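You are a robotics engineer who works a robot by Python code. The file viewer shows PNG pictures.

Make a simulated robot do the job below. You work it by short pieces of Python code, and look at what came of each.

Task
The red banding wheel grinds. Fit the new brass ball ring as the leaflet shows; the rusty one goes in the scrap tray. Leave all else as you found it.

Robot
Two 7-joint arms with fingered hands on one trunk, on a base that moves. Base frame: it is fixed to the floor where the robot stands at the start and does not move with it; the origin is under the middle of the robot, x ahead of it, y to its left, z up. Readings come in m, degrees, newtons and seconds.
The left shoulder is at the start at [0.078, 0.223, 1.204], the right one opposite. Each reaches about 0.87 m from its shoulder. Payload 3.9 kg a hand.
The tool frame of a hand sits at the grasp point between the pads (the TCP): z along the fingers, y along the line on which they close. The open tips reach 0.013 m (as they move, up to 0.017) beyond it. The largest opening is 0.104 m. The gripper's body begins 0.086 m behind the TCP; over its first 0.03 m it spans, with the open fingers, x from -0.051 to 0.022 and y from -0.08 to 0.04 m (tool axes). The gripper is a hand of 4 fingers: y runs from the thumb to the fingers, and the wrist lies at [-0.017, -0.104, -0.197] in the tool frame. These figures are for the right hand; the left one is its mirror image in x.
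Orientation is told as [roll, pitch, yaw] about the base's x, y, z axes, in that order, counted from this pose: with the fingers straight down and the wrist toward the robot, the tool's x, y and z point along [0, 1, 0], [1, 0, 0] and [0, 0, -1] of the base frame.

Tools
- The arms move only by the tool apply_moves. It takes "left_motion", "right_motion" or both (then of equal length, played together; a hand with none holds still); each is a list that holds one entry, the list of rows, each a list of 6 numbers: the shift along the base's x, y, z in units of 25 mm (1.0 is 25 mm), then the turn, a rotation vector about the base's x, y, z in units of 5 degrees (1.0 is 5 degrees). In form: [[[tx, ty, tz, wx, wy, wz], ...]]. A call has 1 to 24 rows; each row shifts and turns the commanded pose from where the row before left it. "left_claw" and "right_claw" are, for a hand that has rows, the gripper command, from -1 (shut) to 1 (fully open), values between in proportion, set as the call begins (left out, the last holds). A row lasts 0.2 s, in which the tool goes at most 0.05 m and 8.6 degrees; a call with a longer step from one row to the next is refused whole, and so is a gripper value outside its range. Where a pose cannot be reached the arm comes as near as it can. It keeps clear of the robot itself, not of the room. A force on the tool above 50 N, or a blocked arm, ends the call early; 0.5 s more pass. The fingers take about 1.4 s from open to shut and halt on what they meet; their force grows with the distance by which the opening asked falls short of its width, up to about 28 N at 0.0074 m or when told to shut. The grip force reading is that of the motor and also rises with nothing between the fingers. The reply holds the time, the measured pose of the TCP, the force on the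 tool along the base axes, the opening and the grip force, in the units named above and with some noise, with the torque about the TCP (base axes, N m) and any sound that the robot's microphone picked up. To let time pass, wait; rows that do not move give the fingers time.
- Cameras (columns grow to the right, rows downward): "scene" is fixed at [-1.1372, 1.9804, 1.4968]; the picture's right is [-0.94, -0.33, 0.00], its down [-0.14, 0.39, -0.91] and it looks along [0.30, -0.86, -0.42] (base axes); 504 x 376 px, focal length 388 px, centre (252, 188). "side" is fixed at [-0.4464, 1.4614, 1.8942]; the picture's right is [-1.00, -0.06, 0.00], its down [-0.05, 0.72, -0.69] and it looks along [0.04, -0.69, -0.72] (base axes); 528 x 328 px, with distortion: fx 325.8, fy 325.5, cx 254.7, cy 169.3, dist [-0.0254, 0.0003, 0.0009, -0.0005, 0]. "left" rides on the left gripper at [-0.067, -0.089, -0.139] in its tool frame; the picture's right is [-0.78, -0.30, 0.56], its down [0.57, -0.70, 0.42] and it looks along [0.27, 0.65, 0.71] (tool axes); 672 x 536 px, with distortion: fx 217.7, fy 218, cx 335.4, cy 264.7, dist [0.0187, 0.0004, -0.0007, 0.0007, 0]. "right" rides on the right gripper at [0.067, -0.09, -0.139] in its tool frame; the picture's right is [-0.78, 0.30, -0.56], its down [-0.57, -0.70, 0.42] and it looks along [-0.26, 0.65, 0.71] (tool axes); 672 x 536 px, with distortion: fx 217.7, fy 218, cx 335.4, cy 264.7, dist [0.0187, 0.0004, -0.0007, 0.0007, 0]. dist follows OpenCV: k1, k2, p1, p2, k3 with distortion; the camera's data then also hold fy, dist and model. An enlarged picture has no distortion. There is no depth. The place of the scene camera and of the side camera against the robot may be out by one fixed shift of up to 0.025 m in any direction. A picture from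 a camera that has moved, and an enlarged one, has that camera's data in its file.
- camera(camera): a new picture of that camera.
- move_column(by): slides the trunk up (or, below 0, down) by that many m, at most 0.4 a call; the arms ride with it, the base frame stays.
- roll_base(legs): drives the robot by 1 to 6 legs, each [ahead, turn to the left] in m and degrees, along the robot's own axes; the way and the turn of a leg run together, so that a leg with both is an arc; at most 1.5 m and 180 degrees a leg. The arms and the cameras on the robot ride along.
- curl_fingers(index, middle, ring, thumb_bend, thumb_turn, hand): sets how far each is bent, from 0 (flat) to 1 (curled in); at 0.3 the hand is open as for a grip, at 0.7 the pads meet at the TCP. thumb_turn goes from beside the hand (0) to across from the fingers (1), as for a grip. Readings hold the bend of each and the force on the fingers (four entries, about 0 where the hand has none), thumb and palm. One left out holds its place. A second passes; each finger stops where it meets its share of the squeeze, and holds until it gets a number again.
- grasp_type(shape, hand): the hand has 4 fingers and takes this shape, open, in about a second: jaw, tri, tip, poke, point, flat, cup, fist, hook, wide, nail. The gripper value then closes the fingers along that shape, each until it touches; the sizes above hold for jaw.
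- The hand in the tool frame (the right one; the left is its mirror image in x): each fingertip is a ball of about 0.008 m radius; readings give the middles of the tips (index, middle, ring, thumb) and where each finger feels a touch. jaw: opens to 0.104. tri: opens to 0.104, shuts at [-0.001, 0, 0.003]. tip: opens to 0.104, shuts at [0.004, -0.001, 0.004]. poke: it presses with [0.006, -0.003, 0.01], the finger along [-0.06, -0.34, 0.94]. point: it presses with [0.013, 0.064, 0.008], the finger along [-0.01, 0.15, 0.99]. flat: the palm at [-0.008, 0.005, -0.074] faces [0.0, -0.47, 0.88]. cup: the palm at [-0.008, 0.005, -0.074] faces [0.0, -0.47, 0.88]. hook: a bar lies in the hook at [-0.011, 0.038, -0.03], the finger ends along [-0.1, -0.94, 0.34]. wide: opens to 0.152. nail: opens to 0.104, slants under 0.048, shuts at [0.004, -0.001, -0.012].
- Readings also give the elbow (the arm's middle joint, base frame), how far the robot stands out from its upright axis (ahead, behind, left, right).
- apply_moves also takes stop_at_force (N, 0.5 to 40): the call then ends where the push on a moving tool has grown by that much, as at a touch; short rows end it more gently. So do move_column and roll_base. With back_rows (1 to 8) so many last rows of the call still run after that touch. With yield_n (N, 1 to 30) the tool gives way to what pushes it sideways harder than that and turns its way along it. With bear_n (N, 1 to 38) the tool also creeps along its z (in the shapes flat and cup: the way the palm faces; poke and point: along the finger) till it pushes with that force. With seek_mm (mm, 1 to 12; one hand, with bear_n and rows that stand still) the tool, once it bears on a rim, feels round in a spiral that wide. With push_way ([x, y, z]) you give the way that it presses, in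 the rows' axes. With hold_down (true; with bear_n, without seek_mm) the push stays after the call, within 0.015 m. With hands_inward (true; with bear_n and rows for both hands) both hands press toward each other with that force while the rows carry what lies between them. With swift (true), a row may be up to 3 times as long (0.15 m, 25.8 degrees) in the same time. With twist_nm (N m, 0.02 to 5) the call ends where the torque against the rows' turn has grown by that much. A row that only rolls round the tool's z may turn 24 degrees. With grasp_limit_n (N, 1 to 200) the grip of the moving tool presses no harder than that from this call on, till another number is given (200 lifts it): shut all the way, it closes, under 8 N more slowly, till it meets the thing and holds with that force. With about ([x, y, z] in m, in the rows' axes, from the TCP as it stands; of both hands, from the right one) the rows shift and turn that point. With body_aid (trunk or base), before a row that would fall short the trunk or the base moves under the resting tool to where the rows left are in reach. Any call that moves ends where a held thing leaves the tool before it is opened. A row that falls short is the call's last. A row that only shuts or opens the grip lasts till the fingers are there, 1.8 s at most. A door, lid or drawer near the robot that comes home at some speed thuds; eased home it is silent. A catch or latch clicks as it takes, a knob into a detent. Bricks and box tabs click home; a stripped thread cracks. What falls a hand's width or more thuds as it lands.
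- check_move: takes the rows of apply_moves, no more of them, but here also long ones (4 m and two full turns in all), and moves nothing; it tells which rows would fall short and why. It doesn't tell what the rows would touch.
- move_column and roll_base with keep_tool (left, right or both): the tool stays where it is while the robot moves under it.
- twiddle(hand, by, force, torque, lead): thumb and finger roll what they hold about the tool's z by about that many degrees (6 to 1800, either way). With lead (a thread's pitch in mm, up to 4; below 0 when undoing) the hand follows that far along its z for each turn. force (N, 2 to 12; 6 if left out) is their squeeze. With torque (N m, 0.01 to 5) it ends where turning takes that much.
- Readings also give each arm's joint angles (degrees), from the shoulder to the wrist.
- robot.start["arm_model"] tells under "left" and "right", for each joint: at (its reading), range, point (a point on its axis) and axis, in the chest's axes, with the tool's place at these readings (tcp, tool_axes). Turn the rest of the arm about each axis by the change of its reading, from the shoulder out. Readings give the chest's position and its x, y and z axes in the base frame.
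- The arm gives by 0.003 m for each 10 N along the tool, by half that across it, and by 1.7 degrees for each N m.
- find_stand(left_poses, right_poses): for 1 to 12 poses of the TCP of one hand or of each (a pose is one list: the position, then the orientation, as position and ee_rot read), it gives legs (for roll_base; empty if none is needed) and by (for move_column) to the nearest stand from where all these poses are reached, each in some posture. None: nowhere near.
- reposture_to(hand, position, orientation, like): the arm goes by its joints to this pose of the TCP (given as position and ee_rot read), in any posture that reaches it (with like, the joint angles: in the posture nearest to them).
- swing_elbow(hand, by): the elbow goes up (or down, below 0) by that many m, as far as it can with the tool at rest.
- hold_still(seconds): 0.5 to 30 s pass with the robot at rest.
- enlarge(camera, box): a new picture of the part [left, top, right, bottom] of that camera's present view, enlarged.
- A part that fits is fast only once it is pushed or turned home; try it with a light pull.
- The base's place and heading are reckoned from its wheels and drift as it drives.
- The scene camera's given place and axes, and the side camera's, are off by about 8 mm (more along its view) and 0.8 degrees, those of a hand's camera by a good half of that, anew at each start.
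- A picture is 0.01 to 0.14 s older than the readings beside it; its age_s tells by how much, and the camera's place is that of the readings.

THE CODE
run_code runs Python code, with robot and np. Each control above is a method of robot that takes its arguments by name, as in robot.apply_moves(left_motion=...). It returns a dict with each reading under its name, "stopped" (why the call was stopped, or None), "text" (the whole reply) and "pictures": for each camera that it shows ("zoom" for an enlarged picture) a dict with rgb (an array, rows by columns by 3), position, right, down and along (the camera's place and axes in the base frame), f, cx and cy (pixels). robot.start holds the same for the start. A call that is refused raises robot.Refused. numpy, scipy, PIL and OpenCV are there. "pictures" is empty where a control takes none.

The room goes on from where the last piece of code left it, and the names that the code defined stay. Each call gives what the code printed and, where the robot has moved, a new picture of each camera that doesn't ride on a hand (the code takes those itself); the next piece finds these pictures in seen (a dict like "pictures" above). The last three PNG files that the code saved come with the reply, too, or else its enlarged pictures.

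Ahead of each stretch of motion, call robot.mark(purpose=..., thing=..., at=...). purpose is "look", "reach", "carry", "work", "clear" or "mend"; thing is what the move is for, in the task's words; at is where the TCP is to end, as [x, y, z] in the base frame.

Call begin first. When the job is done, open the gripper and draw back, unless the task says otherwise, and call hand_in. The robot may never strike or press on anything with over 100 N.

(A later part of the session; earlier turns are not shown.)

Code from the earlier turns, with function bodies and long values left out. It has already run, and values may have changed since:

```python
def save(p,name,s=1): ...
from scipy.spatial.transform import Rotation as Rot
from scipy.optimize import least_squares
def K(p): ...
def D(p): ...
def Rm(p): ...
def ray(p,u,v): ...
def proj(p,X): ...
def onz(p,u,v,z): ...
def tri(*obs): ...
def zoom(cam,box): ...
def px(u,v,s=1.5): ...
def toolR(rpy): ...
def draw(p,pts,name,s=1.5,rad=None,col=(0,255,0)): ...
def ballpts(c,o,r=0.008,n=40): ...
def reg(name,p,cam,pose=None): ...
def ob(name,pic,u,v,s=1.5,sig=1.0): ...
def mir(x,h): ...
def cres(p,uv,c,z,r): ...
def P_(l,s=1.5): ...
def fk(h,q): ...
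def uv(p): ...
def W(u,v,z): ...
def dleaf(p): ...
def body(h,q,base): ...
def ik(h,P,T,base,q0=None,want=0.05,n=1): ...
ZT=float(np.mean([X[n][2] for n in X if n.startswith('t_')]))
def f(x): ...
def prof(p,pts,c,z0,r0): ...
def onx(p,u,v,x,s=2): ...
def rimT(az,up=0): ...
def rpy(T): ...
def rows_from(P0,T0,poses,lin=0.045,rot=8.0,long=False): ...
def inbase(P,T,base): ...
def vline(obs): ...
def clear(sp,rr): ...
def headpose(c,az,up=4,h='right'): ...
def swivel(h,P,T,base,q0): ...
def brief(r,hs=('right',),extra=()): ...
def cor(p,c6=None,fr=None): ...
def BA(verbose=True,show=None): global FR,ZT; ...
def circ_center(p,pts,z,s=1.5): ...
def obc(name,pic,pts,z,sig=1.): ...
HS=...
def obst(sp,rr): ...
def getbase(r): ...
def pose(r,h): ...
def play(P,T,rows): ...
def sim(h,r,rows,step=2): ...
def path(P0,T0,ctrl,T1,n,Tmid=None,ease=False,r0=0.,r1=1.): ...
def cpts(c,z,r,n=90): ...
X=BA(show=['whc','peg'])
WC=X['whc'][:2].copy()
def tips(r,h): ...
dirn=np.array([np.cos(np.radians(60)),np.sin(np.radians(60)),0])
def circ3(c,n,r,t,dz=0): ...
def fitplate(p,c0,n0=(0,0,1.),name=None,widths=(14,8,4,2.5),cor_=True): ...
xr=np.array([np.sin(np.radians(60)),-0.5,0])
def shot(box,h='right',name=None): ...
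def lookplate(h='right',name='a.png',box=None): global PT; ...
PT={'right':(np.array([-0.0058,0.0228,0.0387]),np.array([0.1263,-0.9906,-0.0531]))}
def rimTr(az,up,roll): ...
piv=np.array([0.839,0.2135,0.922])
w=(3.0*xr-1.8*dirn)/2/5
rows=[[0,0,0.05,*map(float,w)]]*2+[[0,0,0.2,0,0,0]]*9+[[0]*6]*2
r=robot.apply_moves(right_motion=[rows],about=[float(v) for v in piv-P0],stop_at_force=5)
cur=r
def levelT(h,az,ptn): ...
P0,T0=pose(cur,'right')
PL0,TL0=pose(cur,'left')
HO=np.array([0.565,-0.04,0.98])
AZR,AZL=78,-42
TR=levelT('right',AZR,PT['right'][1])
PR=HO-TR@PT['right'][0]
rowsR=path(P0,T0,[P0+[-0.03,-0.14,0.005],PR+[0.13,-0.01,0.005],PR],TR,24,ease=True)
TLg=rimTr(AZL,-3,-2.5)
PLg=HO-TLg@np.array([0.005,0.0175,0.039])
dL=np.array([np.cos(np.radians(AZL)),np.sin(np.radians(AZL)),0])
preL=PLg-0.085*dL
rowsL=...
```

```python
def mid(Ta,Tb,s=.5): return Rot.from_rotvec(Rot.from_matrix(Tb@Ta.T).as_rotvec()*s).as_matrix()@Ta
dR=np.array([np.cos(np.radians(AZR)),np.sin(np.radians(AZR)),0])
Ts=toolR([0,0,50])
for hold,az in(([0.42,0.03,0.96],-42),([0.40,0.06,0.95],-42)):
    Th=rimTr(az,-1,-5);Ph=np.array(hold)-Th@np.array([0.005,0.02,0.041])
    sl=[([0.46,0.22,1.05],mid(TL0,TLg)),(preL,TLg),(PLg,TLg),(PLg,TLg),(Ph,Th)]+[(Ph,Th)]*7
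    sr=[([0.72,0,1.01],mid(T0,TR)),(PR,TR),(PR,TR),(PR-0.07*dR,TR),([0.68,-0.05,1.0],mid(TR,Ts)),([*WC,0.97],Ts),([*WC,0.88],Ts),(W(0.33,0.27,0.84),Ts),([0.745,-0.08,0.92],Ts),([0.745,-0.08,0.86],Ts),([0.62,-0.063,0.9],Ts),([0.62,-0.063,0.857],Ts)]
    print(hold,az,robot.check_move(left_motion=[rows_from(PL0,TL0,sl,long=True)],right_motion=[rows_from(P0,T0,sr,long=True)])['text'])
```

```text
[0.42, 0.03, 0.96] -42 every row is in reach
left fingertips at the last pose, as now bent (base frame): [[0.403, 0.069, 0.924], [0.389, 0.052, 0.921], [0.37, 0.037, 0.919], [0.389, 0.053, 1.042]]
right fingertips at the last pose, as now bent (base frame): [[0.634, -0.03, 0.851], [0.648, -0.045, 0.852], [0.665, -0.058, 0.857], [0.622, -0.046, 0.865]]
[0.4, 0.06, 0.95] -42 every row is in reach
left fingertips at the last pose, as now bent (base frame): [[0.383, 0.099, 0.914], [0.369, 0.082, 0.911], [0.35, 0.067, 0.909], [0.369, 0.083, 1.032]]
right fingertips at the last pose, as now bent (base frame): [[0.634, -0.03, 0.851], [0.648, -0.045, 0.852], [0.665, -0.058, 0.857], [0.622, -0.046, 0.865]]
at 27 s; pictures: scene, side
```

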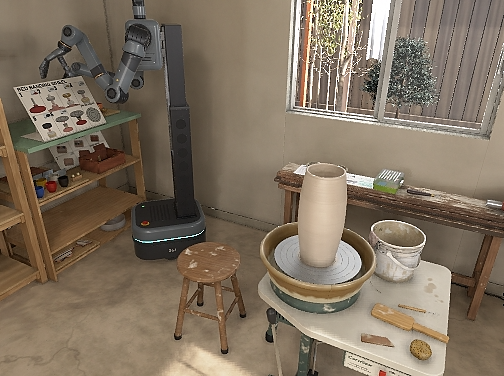

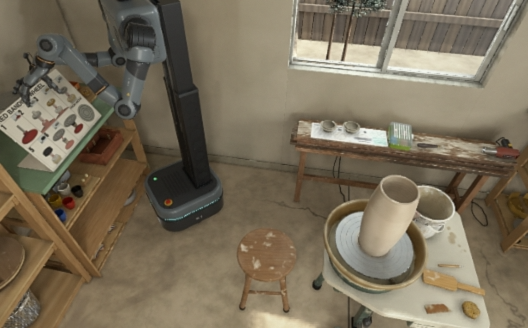

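```python
rowsL=path(PL0,TL0,[[0.46,0.32,1.09],[0.44,0.14,1.01],preL],TLg,24,ease=True,r1=0.9)
t=robot.check_move(right_motion=[rowsR],left_motion=[rowsL])['text'];print(t.split('\n')[0]);assert t.startswith('every')
robot.mark(purpose='carry',thing='head of the red banding wheel',at=[float(v) for v in PR])
r=robot.apply_moves(right_motion=[rowsR],left_motion=[rowsL],left_claw=0.1); brief(r,('right','left')); cur=r
c,n=lookplate()
pl=shot([150,100,560,480],'left','b.png')
P,T=pose(cur,'left');cl,nl=fitplate(pl,c,n,name='c.png')
```

```text
every row is in reach
t 34.2 stopped: None
  right position [0.5609, -0.0798, 1.0015]
  right ee_rot [91.2, 83.1, -11.0]
  right force [0.0, 0.2, -5.3]
  right ft_torque [-0.26, 0.05, 0.01]
  right grip_width 0.0094
  right bend [0.5, 0.52, 0.52, 0.8, 0.99]
  right finger forces [11.7, 7.7, 0.0, 0.1, 13.4, 0.1]
  right fingertips [[0.0099, 0.0334, 0.0062], [-0.0112, 0.0297, 0.0042], [-0.0316, 0.0308, 0.0006], [0.0093, 0.0116, -0.0082]]
  right joint angles [-57.0, 11.0, 30.7, 137.6, 87.6, -69.1, 99.6]
  right elbow [0.1422, -0.2668, 1.167]
  left position [0.4743, 0.043, 1.0004]
  left ee_rot [-35.8, 86.0, 102.1]
  left force [-0.8, 0.2, -0.4]
  left ft_torque [0.02, 0.0, 0.02]
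  left grip_width 0.0583
  left bend [0.48, 0.48, 0.48, 0.47, 1.0]
  left finger forces [0.0, 0.0, 0.1, 0.1, 0.0, 0.0]
  left fingertips [[-0.0096, 0.0357, 0.0043], [0.0111, 0.0365, 0.0041], [0.0327, 0.0367, -0.0006], [0.0005, -0.0371, 0.0036]]
  left joint angles [-18.5, 8.8, -66.6, 124.5, 3.8, -61.1, 155.7]
  left elbow [-0.0144, 0.2239, 1.0552]
  base [0.1336, 0.0458, 35.8] [0.1363, 0.0438, 1.3324]
  + right_touch [[0.0098, 0.0284, 0.0063], [-0.01, 0.0249, 0.0046], None, [0.0085, 0.0185, -0.0078]]
  + left joints allow a turn about the tool's z of [60.0, -50.0]
  + right joints allow a turn about the tool's z of [120.0, -40.0]
plate [ 0.5687 -0.0417  0.9792] tilt x,y deg [2.     0.9388] n 169 mad 0.23
in tool [-0.0031  0.0221  0.0389] [ 0.1504 -0.9883  0.0259] pitch 0.1
plate [ 0.5677 -0.0463  0.9799] tilt x,y deg [-4.2961  7.9464] n 52 mad 0.35
at 34 s; pictures: scene, side, a.png, b.png, c.png
```

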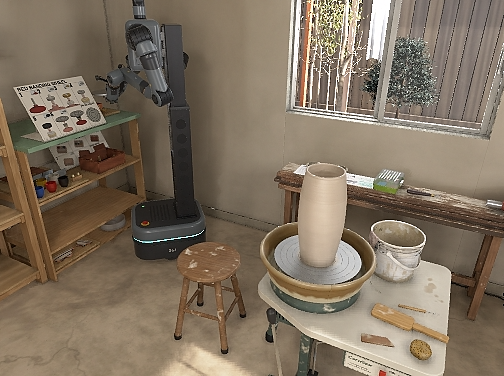

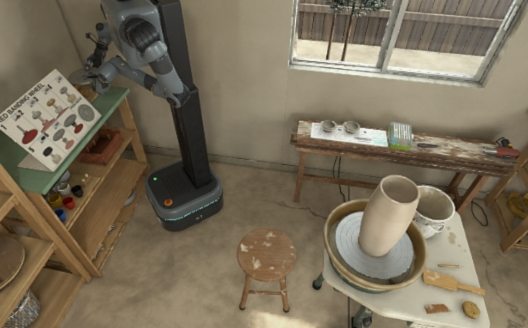

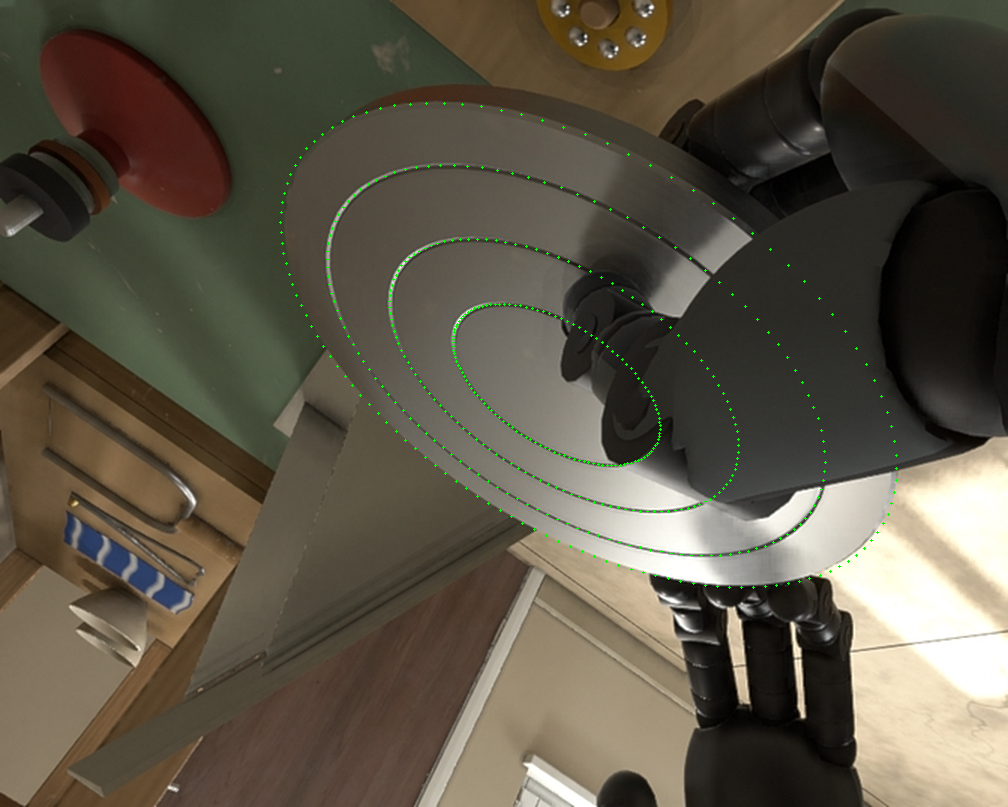

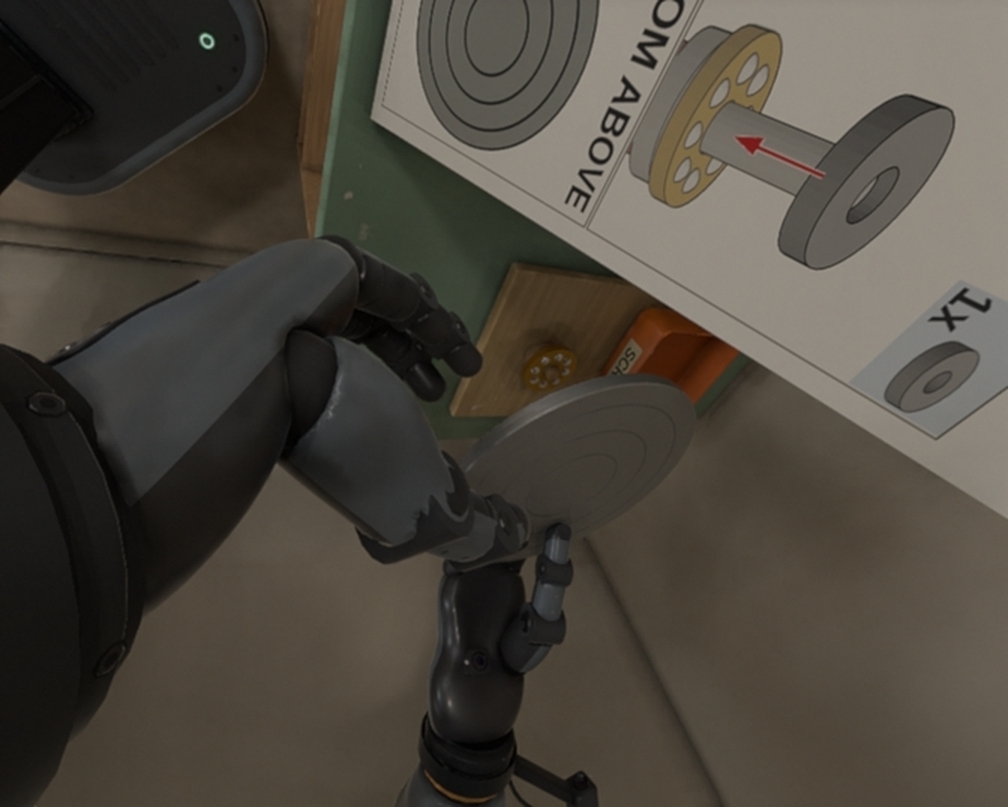

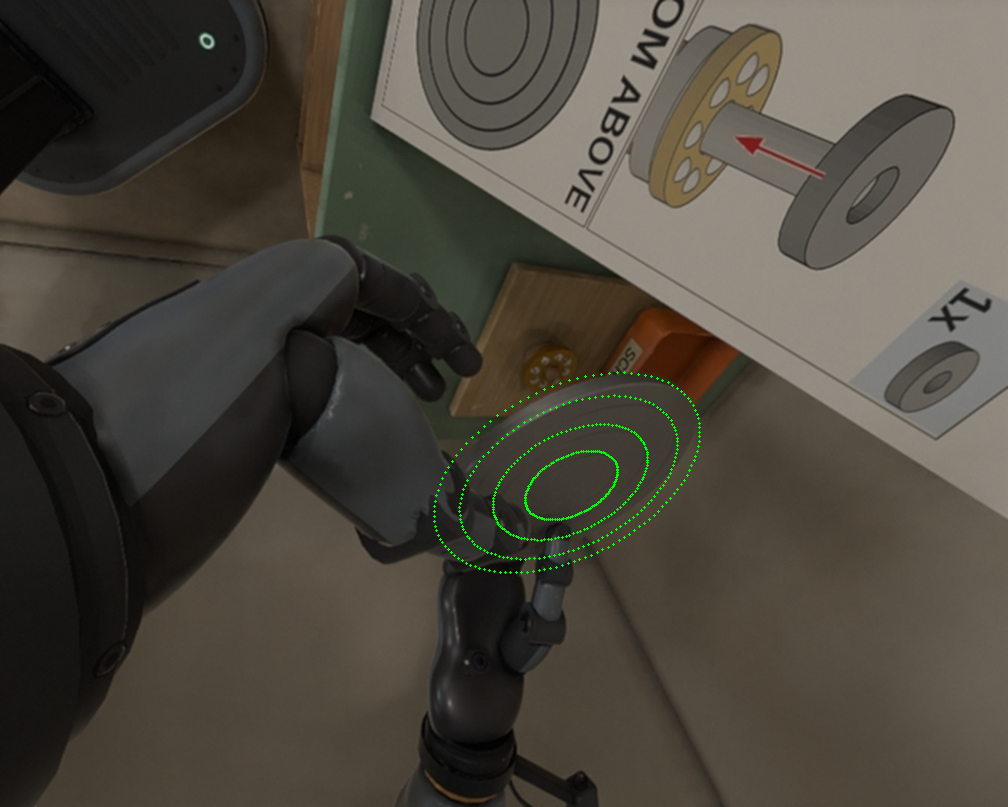

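```python
pl=shot([310,235,440,345],'left');cl,nl=fitplate(pl,c,n,name='a.png',widths=(10,6,4,2.5))
ps=shot([170,190,270,280],'right','b.png')
pf=shot([320,340,410,440],'right');q=cor(pf);pp=[]
for t in tips(cur,'left'): pp+=ballpts(t,q['position'],0.007)
draw(q,pp,'c.png');print(tips(cur,'left'),tips(cur,'right'))
```

```text
plate [ 0.567  -0.0448  0.9805] tilt x,y deg [2.0869 0.9466] n 182 mad 0.22
[[0.4834 0.0497 0.9649]
 [0.4694 0.0345 0.9633]
 [0.4514 0.0217 0.9625]
 [0.4772 0.0377 1.0372]] [[ 0.5758 -0.0766  0.9695]
 [ 0.5544 -0.074   0.9707]
 [ 0.534  -0.0733  0.9671]
 [ 0.5696 -0.09    0.9911]]
at 34 s; pictures: a.png, b.png, c.png
```

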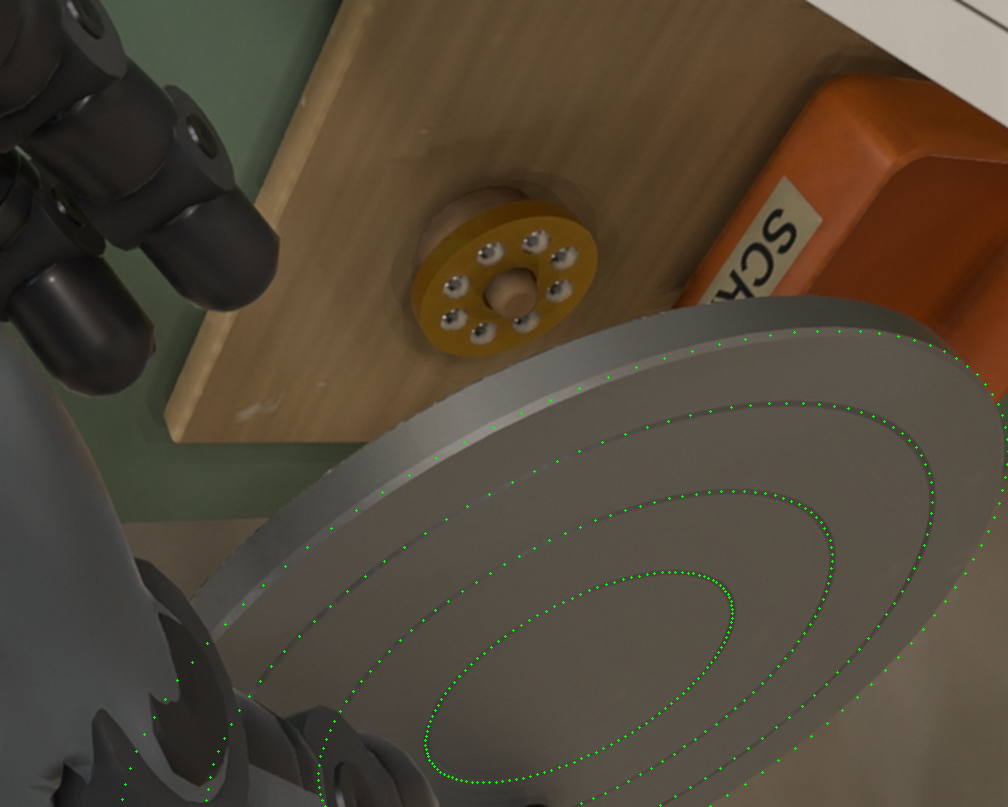

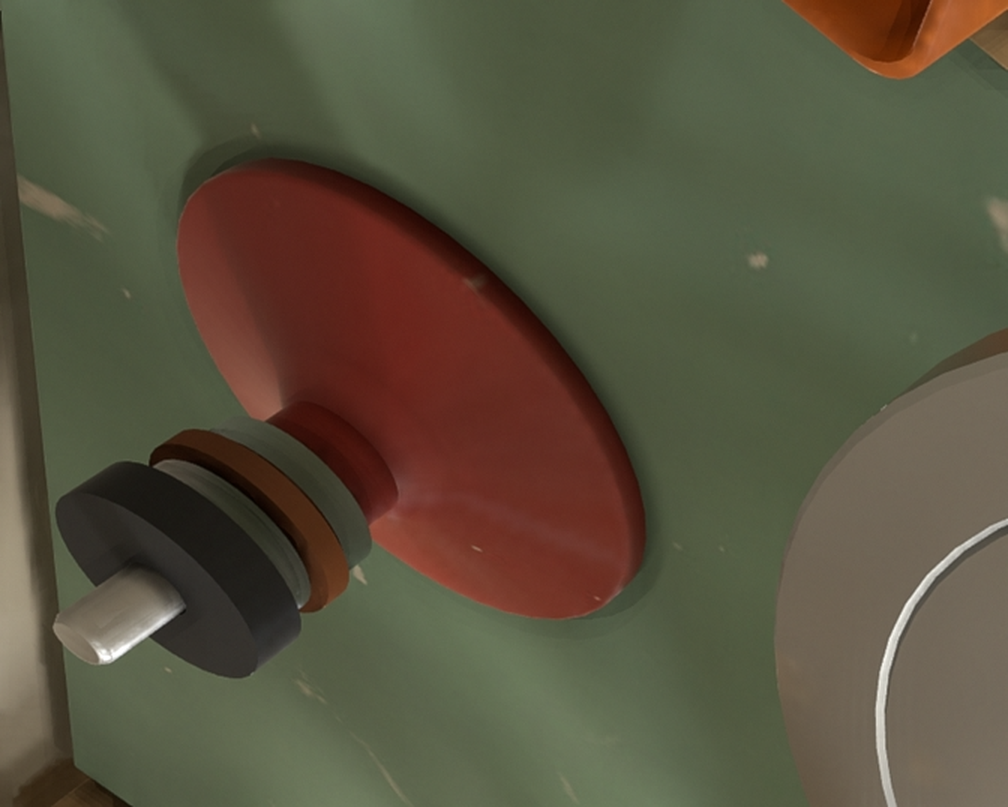

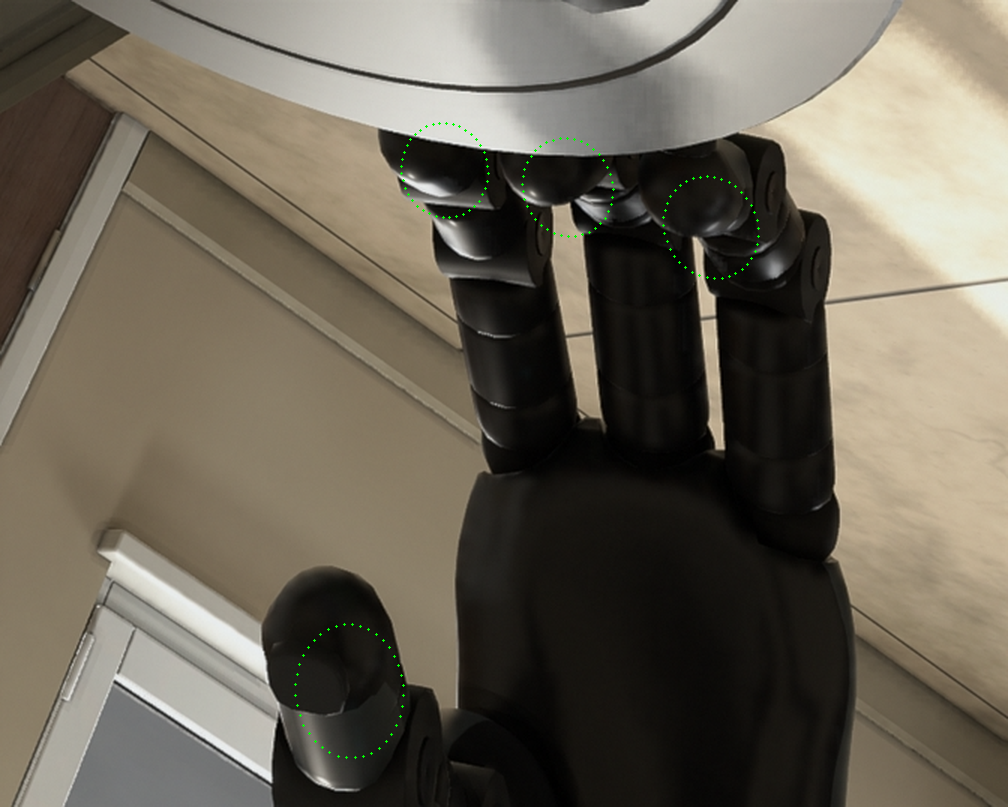

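```python
def alignT(T,ntool,nw):
    n=T@(np.array(ntool)/np.linalg.norm(ntool));ax=np.cross(n,nw);s_=np.linalg.norm(ax)
    return Rot.from_rotvec(ax/s_*np.arcsin(s_)).as_matrix()@T
TLg=alignT(rimT(AZL,0),[-0.05,-0.997,-0.05],nl);PLg=cl-TLg@np.array([0.005,0.0165,0.039])
PL0,TL0=pose(cur,'left');print(PLg-PL0)
rows=path(PL0,TL0,[PLg-0.045*dL+[0,0,-0.002],PLg-0.01*dL+[0,0,-0.001],PLg],TLg,8,r1=0.4)
robot.mark(purpose='reach',thing='head of the red banding wheel',at=[float(v) for v in PLg])
r=robot.apply_moves(left_motion=[rows],stop_at_force=2.5); brief(r,('right','left')); cur=r
P,T=pose(cur,'left');PT['left']=(T.T@(cl-P),T.T@nl)
cl,nl=lookplate('left','a.png');c,n=lookplate('right','b.png');print(tips(cur,'left'))
```

```text
[ 0.0678 -0.0589 -0.0007]
t 38.2 stopped: None
  right position [0.5612, -0.0808, 1.0016]
  right ee_rot [91.2, 83.1, -11.0]
  right force [0.5, -0.3, -6.5]
  right ft_torque [-0.22, 0.01, -0.01]
  right grip_width 0.0094
  right bend [0.5, 0.52, 0.52, 0.8, 0.99]
  right finger forces [11.6, 7.9, 0.0, 0.0, 13.4, 0.1]
  right fingertips [[0.0099, 0.0334, 0.0062], [-0.0112, 0.0297, 0.0042], [-0.0316, 0.0308, 0.0006], [0.0093, 0.0116, -0.0082]]
  right joint angles [-57.0, 11.0, 30.6, 137.7, 87.5, -69.1, 99.8]
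  right elbow [0.1432, -0.2685, 1.1638]
  left position [0.5432, -0.015, 1.0001]
  left ee_rot [-11.8, 86.3, 126.0]
  left force [-1.1, -0.6, 0.4]
  left ft_torque [0.0, 0.01, 0.0]
  left grip_width 0.0583
  left bend [0.48, 0.48, 0.48, 0.47, 1.0]
  left finger forces [0.0, 0.0, 0.0, 0.1, 0.0, 0.1]
  left fingertips [[-0.0096, 0.0357, 0.0043], [0.0111, 0.0365, 0.0041], [0.0327, 0.0367, -0.0006], [0.0005, -0.0371, 0.0036]]
  left joint angles [-5.3, -2.6, -70.4, 108.0, 3.3, -60.0, 167.4]
  left elbow [0.074, 0.2221, 1.0442]
  base [0.1336, 0.0458, 35.8] [0.1358, 0.0419, 1.3315]
  + right_touch [[0.0105, 0.0285, 0.0059], [-0.0097, 0.0253, 0.0045], None, [0.0078, 0.0179, -0.008]]
  + left joints allow a turn about the tool's z of [60.0, -10.0]
plate [ 0.5682 -0.045   0.9807] tilt x,y deg [2.2729 1.0098] n 138 mad 0.19
in tool [0.0057 0.0168 0.0398] [-0.0529 -0.9976 -0.0456] pitch -3.6
plate [ 0.5681 -0.0406  0.9784] tilt x,y deg [2.2974 0.9806] n 227 mad 0.24
in tool [-0.0045  0.0229  0.0407] [ 0.1553 -0.9875  0.0277] pitch 0.1
[[ 0.5515 -0.0089  0.9643]
 [ 0.5374 -0.0241  0.9633]
 [ 0.5194 -0.0369  0.9631]
 [ 0.5469 -0.0197  1.0369]]
at 38 s; pictures: scene, side, a.png, b.png
```

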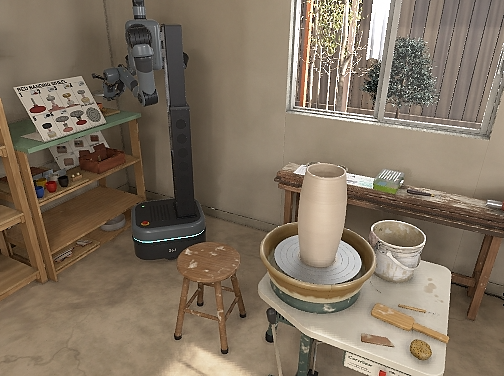

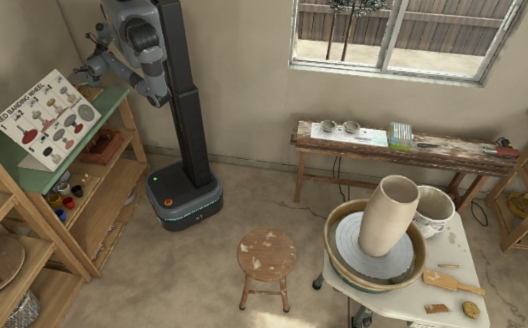

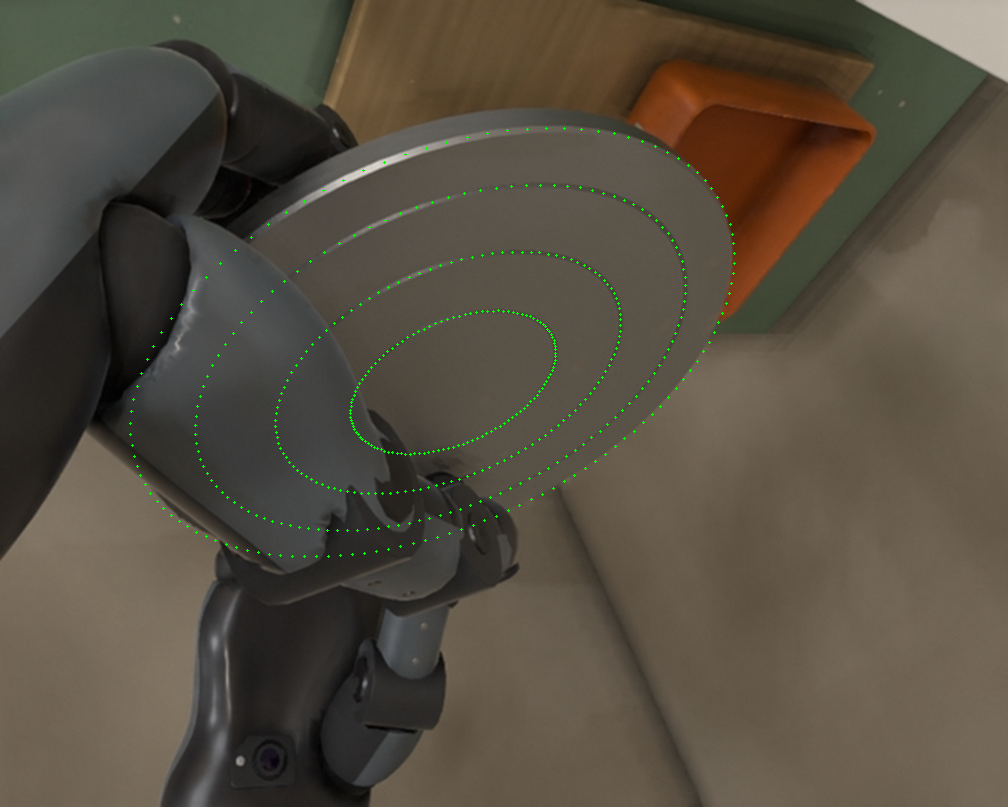

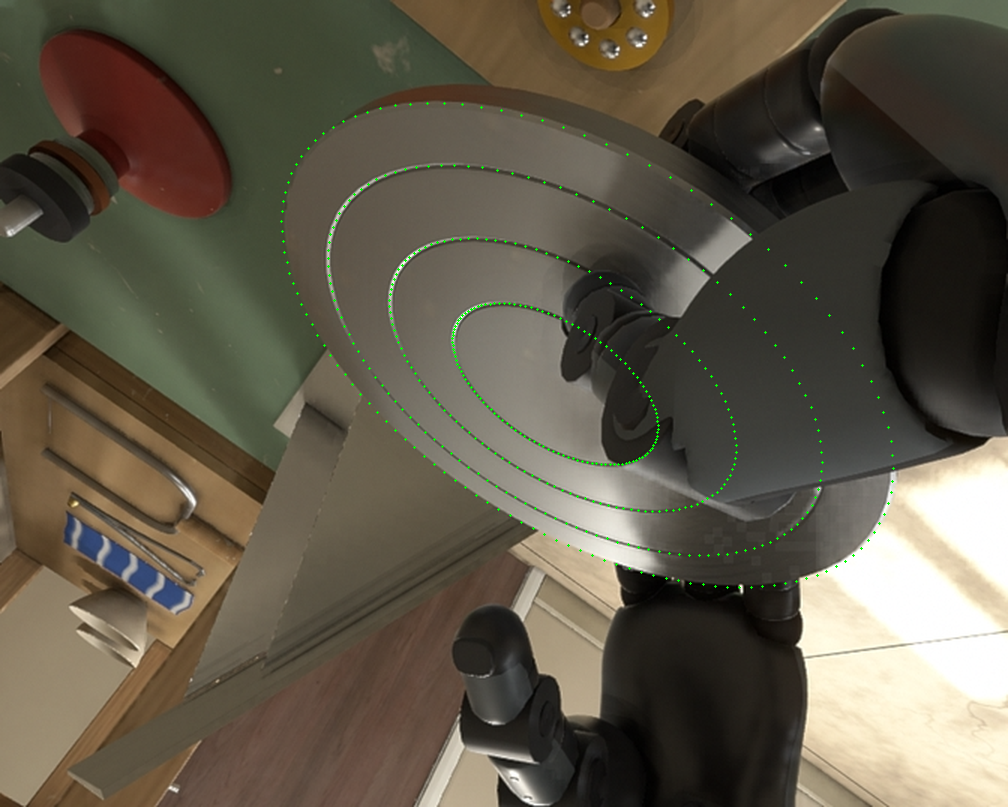

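```python
r=robot.curl_fingers(index=0.62,middle=0.545,ring=0.52,thumb_bend=1.0,hand='left'); brief(r,('right','left')); cur=r
cl,nl=lookplate('left','a.png');c,n=lookplate('right','b.png')
```

```text
t 39.5 stopped: None
  right position [0.5609, -0.0806, 1.0014]
  right ee_rot [90.9, 83.4, -11.2]
  right force [-0.3, 0.9, -7.0]
  right ft_torque [-0.27, 0.1, 0.05]
  right grip_width 0.01
  right bend [0.49, 0.53, 0.52, 0.8, 0.98]
  right finger forces [12.9, 8.0, 0.0, 0.1, 14.2, 0.0]
  right fingertips [[0.0099, 0.0334, 0.0062], [-0.0112, 0.0297, 0.0042], [-0.0316, 0.0308, 0.0006], [0.0093, 0.0116, -0.0082]]
  right joint angles [-57.0, 11.1, 30.5, 137.7, 87.5, -69.1, 99.8]
  right elbow [0.1435, -0.271, 1.1651]
  left position [0.5428, -0.0154, 1.0006]
  left ee_rot [-12.4, 86.4, 125.4]
  left force [-0.3, -0.9, 0.5]
  left ft_torque [-0.01, -0.07, -0.07]
  left grip_width 0.0116
  left bend [0.49, 0.52, 0.52, 0.77, 0.99]
  left finger forces [20.3, 5.1, 0.0, 0.0, 24.9, 0.0]
  left fingertips [[-0.0102, 0.0326, 0.0048], [0.0113, 0.0326, 0.004], [0.032, 0.0309, -0.0005], [-0.01, 0.0137, -0.0126]]
  left joint angles [-5.3, -2.6, -70.4, 108.1, 3.4, -59.9, 167.3]
  left elbow [0.074, 0.2221, 1.0442]
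  base [0.1336, 0.0458, 35.8] [0.1355, 0.0418, 1.3316]
  + left_mean force [-0.04, -0.23, -0.19]
  + left_touch [[-0.0122, 0.0296, -0.0479], [0.0108, 0.0255, 0.0039], None, [-0.01, 0.0195, -0.0131]]
  + right_mean force [0.08, 0.39, -6.25]
  + right_touch [[0.0108, 0.0286, 0.0059], [-0.0098, 0.0253, 0.0048], None, [0.0082, 0.019, -0.0087]]
plate [ 0.5681 -0.0445  0.9791] tilt x,y deg [4.9444 2.8964] n 145 mad 0.23
in tool [0.0049 0.0191 0.0396] [-0.1085 -0.9936 -0.0311] pitch -3.5
plate [ 0.5681 -0.0405  0.9769] tilt x,y deg [4.9659 3.043 ] n 217 mad 0.24
in tool [-0.0042  0.0242  0.0406] [ 0.1873 -0.9797  0.0716] pitch 0.1
at 39 s; pictures: scene, side, a.png, b.png
```

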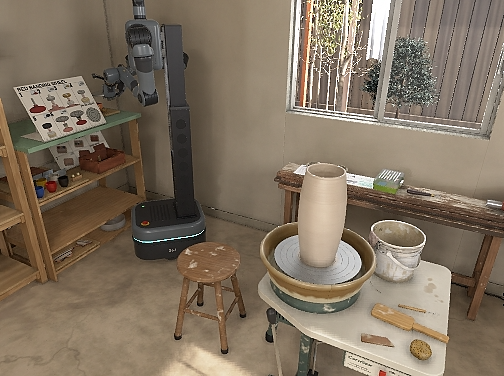

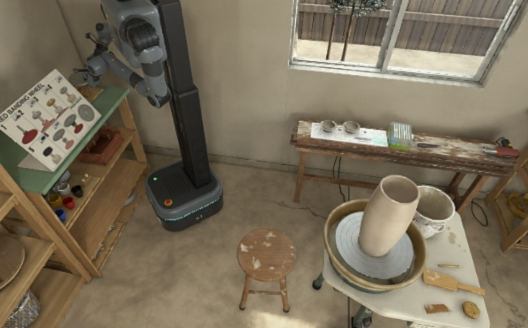

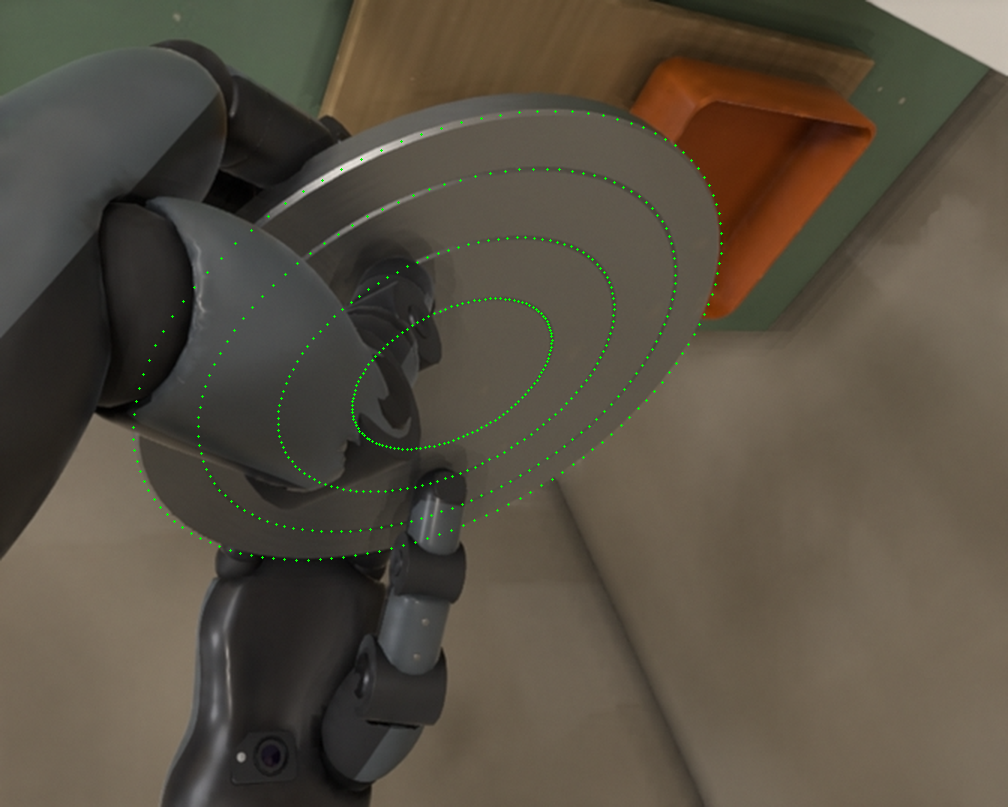

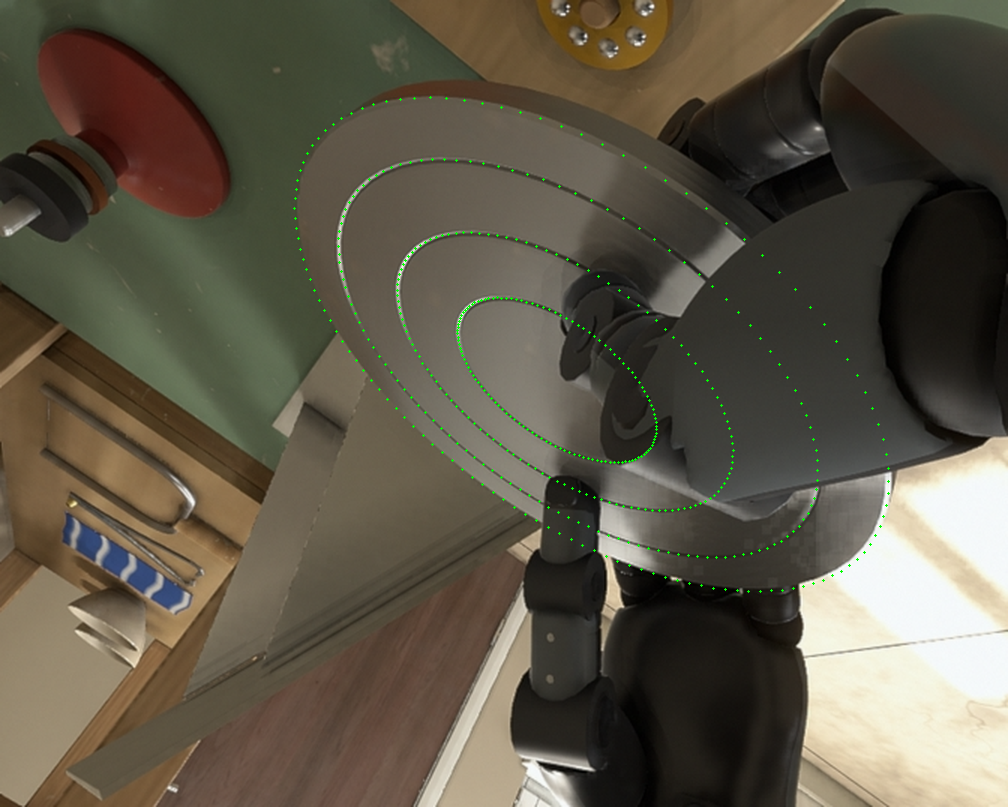

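```python
robot.mark(purpose='clear',thing='head of the red banding wheel',at=[0.546,-0.15,1.0])
r=robot.apply_moves(right_motion=[[[0]*6]*5],right_claw=0.5); brief(r,('right','left')); cur=r
cl,nl=lookplate('left','a.png')
```

```text
t 42.2 stopped: None
  right position [0.5611, -0.0806, 1.0016]
  right ee_rot [91.2, 83.0, -10.9]
  right force [-0.1, 0.1, -0.5]
  right ft_torque [0.03, 0.05, 0.03]
  right grip_width 0.0811
  right bend [0.4, 0.4, 0.4, 0.39, 0.99]
  right finger forces [0.0, 0.0, 0.0, 0.0, 0.0, 0.0]
  right fingertips [[0.0105, 0.0476, 0.0038], [-0.0108, 0.0468, 0.0039], [-0.034, 0.0463, 0.0005], [-0.001, -0.0485, 0.0031]]
  right joint angles [-57.0, 11.0, 30.6, 137.7, 87.5, -69.0, 99.5]
  right elbow [0.1441, -0.2689, 1.1626]
  left position [0.5432, -0.0164, 0.998]
  left ee_rot [-11.0, 86.0, 126.6]
  left force [-0.6, -0.3, -0.5]
  left ft_torque [0.13, 0.11, 0.0]
  left grip_width 0.0129
  left bend [0.48, 0.52, 0.52, 0.76, 0.98]
  left finger forces [20.0, 9.9, 0.0, 0.0, 23.2, 0.0]
  left fingertips [[-0.0098, 0.0347, 0.0053], [0.0109, 0.0313, 0.004], [0.032, 0.0309, -0.0005], [-0.0094, 0.0151, -0.0139]]
  left joint angles [-5.3, -2.7, -70.4, 107.9, 3.2, -60.3, 167.5]
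  left elbow [0.0724, 0.221, 1.0425]
  base [0.1336, 0.0458, 35.8] [0.1355, 0.0418, 1.3316]
  + left_mean force [0.22, -0.2, -0.12]
  + left_touch [[-0.0106, 0.0303, 0.0046], [0.0105, 0.0261, 0.0037], None, [-0.0095, 0.0203, -0.0135]]
  + right_mean force [-0.17, 0.1, -1.26]
  + right joints allow a turn about the tool's z of [120.0, -40.0]
plate [ 0.5685 -0.0423  0.9747] tilt x,y deg [10.4147  5.4036] n 153 mad 0.24
in tool [0.0024 0.0207 0.0377] [-0.2028 -0.9792  0.0033] pitch -3.9
at 42 s; pictures: scene, side, a.png
```

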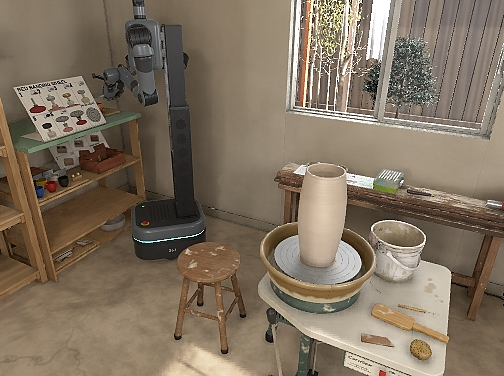

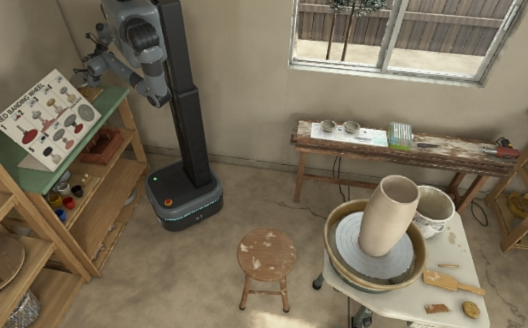

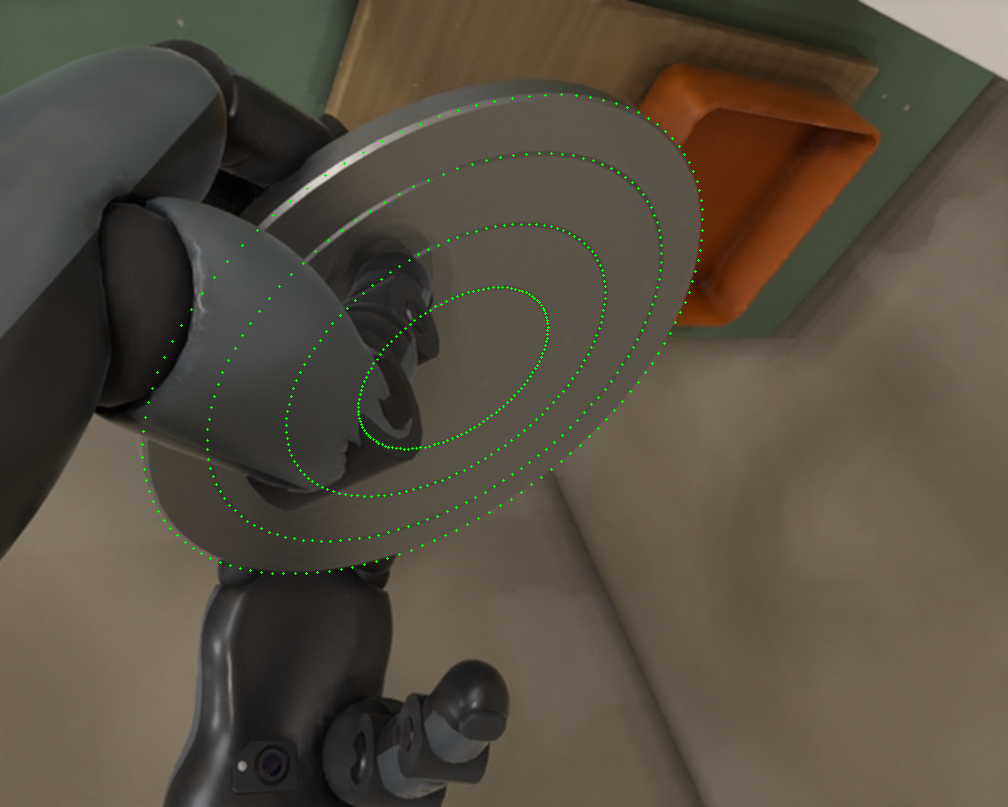

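```python
q=cor(ps);print(px(256,131),px(758,261),proj(q,[X['t_spot12'],X['t_spot11']]))
def f(x):
    c=x[:2]
    return cres(q,P_([(240,162),(300,160),(400,200),(500,283),(590,392),(640,490),(645,545)]),c,ZT,0.065)+cres(q,P_([(178,250),(195,325),(240,402),(400,557),(470,600),(550,619)]),c,ZT+x[2],0.0647)
s=least_squares(f,[*WC,0.006]);print('foot',s.x,np.round(s.fun,1));c0=s.x[:2]
print('collar top',prof(q,[(56,510),(75,492),(120,505),(170,543),(220,600),(252,655),(245,677),(200,667),(160,641),(90,578)],c0,0.91,0.026))
print('collar bottom',prof(q,[(125,461),(160,470),(220,511),(270,563),(298,610)],c0,0.893,0.026))
print('washer2 bottom',prof(q,[(172,458),(215,476),(260,512),(295,553),(310,588)],c0,0.885,0.021))
print('ring top',prof(q,[(158,449),(190,447),(240,475),(290,520),(325,570),(328,595)],c0,0.883,0.024))
print('ring bottom',prof(q,[(190,428),(230,440),(280,475),(325,523),(349,572)],c0,0.877,0.024))
print('shaft top',prof(q,[(54,627),(65,622),(85,633),(100,655),(95,664),(70,651)],c0,0.932,0.006))
print('shaft root',prof(q,[(133,565),(155,573),(175,588),(186,606)],c0,0.91,0.006))
```

```text
(170.5, 87.16666666666667) (505.1666666666667, 173.83333333333334) [[171.6112  92.6188]
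 [564.1454 327.6347]]
foot [0.8393 0.2114 0.0065] [ 0.1  0.6  1.7 -1.3 -1.7  0.8  0.4 -1.4  0.8  0.6 -0.8  1.1 -0.4]
collar top (array([0.9053, 0.0254]), array([-0.7,  1.1,  1.7, -0.8, -3.6, -0.7,  2.5, -0.1, -1.8, -1. ]))
collar bottom (array([0.8933, 0.026 ]), array([-0.5,  0.2, -0.5, -0.3,  1. ]))
washer2 bottom (array([0.8857, 0.0218]), array([-0.4, -0.2, -0.3,  0.3,  0.4]))
ring top (array([0.8826, 0.0234]), array([-0.9, -0.6, -1.3, -0.7,  1.4,  1.5]))
ring bottom (array([0.8775, 0.0243]), array([-0.7, -0.4, -0.4,  0.2,  1.2]))
shaft top (array([0.9247, 0.0062]), array([-0.7, -0.2,  1.2, -0.6,  0. ,  1.1]))
shaft root (array([0.9046, 0.0067]), array([-1. , -1.9, -0. ,  1.9]))
at 42 s; pictures: none, as the robot has not moved
```

```python
base=getbase(cur)
for yaw in(55,70):
  for z in(0.97,0.88):
    print(yaw,z,[(o[0][2],o[3]) for o in swivel('right',np.array([*WC,z]),toolR([0,0,yaw]),base,[28,37,-37,75,34,-46,22])])
P0,T0=pose(cur,'right');PL0,TL0=pose(cur,'left')
YAW=60;Ts=toolR([0,0,YAW])
back=P0-0.075*dR+[0,0,-0.002]
hov=np.array([0.815,0.165,0.985])
rowsR=path(P0,T0,[back],T0,3)+path(back,T0,[back+[0.10,-0.03,0.03],[0.76,0.02,1.02],hov],Ts,21)
HOLD=np.array([0.41,0.04,0.955])
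Th=alignT(rimT(-42,0),PT['left'][1],np.array([0,0,1.]));Ph=HOLD-Th@PT['left'][0]
rowsL=[[0]*6]*3+path(PL0,TL0,[PL0+[-0.08,0.0,-0.005],Ph],Th,16,ease=True)+[[0]*6]*5
print(robot.check_move(right_motion=[rowsR],left_motion=[rowsL])['text'])
sim('right',cur,rowsR,3)
pr=play(P0,T0,rowsR);pl_=play(PL0,TL0,rowsL)
def plate_hand(pr,pl_):
    out=[]
    for (P,T),(Q,S_) in zip(pr,pl_):
        c=Q+S_@PT['left'][0];n=S_@PT['left'][1];sp=np.array([P+T@np.array(a) for a,b in HS]);rr=np.array([b for a,b in HS])
        d=sp-c;h=d@n;rad=np.linalg.norm(d-np.outer(h,n),axis=1)
        out.append(round((np.hypot(np.maximum(rad-0.085,0),np.maximum(np.abs(h+0.004)-0.004,0))-rr).min(),3))
    return out
print(plate_hand(pr,pl_))
print('plate-leaf',min(dleaf(circ3(P+T@PT['left'][0],T@PT['left'][1],0.085,np.linspace(0,6.28,36))).min() for P,T in pl_))
```

```text
55 0.97 [(np.float64(1.095), np.float64(0.017)), (np.float64(1.1), np.float64(0.038)), (np.float64(1.14), np.float64(0.079)), (np.float64(1.18), np.float64(0.079)), (np.float64(1.22), np.float64(0.079)), (np.float64(1.26), np.float64(0.079))]
55 0.88 [(np.float64(1.09), np.float64(0.01)), (np.float64(1.1), np.float64(0.034)), (np.float64(1.14), np.float64(0.061)), (np.float64(1.18), np.float64(0.077)), (np.float64(1.22), np.float64(0.088)), (np.float64(1.26), np.float64(0.096))]
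70 0.97 [(np.float64(1.108), np.float64(0.027)), (np.float64(1.108), np.float64(0.027)), (np.float64(1.14), np.float64(0.086)), (np.float64(1.18), np.float64(0.095)), (np.float64(1.22), np.float64(0.095)), (np.float64(1.26), np.float64(0.095))]
70 0.88 [(np.float64(1.104), np.float64(0.016)), (np.float64(1.105), np.float64(0.016)), (np.float64(1.14), np.float64(0.071)), (np.float64(1.18), np.float64(0.088)), (np.float64(1.22), np.float64(0.1)), (np.float64(1.26), np.float64(0.108))]
every row is in reach
left fingertips at the last pose, as now bent (base frame): [[0.395, 0.074, 0.945], [0.38, 0.059, 0.945], [0.363, 0.046, 0.941], [0.378, 0.084, 0.965]]
right fingertips at the last pose, as now bent (base frame): [[0.829, 0.212, 0.98], [0.848, 0.201, 0.98], [0.868, 0.19, 0.984], [0.791, 0.124, 0.981]]
   leaf back right table wheel tray | arm-leaf
2 [ 0.546 -0.154  1.   ] [0.242 0.285 0.055 0.098 0.365 0.131] 0.386 [-59.  12.  40. 130.  99. -76.  90.] [ 0.14 -0.28  1.18] 0.0
5 [ 0.589 -0.153  1.01 ] [0.238 0.235 0.061 0.105 0.332 0.097] 0.384 [-51.  21.  43. 124.  97. -79.  75.] [ 0.2  -0.31  1.16] 0.0
8 [ 0.633 -0.129  1.016] [0.214 0.201 0.099 0.112 0.281 0.075] 0.369 [-42.  30.  40. 121.  93. -79.  62.] [ 0.26 -0.32  1.15] 0.0
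11 [ 0.676 -0.087  1.017] [0.182 0.158 0.161 0.121 0.217 0.072] 0.322 [-32.  38.  33. 118.  86. -77.  49.] [ 0.32 -0.32  1.14] 0.0
14 [ 0.717 -0.031  1.015] [0.151 0.122 0.241 0.131 0.144 0.082] 0.269 [-21.  45.  22. 115.  78. -74.  38.] [ 0.39 -0.31  1.14] 0.0
17 [0.755 0.033 1.008] [0.138 0.087 0.329 0.14  0.075 0.108] 0.213 [ -7.  49.   9. 111.  69. -70.  27.] [ 0.45 -0.28  1.15] 0.0
20 [0.788 0.1   0.998] [0.096 0.069 0.418 0.145 0.033 0.138] 0.163 [  7.  50.  -6. 104.  60. -66.  14.] [ 0.5  -0.24  1.15] 0.0
23 [0.815 0.165 0.985] [0.073 0.067 0.499 0.145 0.031 0.164] 0.115 [ 20.  47. -20.  97.  51. -61.   0.] [ 0.54 -0.19  1.15] 0.0
[np.float64(0.019), np.float64(0.023), np.float64(0.034), np.float64(0.031), np.float64(0.031), np.float64(0.036), np.float64(0.044), np.float64(0.058), np.float64(0.077), np.float64(0.099), np.float64(0.106), np.float64(0.115), np.float64(0.127), np.float64(0.141), np.float64(0.157), np.float64(0.173), np.float64(0.19), np.float64(0.206), np.float64(0.222), np.float64(0.233), np.float64(0.246), np.float64(0.26), np.float64(0.26), np.float64(0.255)]
plate-leaf 0.043787974372545786
at 42 s; pictures: scene, side
```

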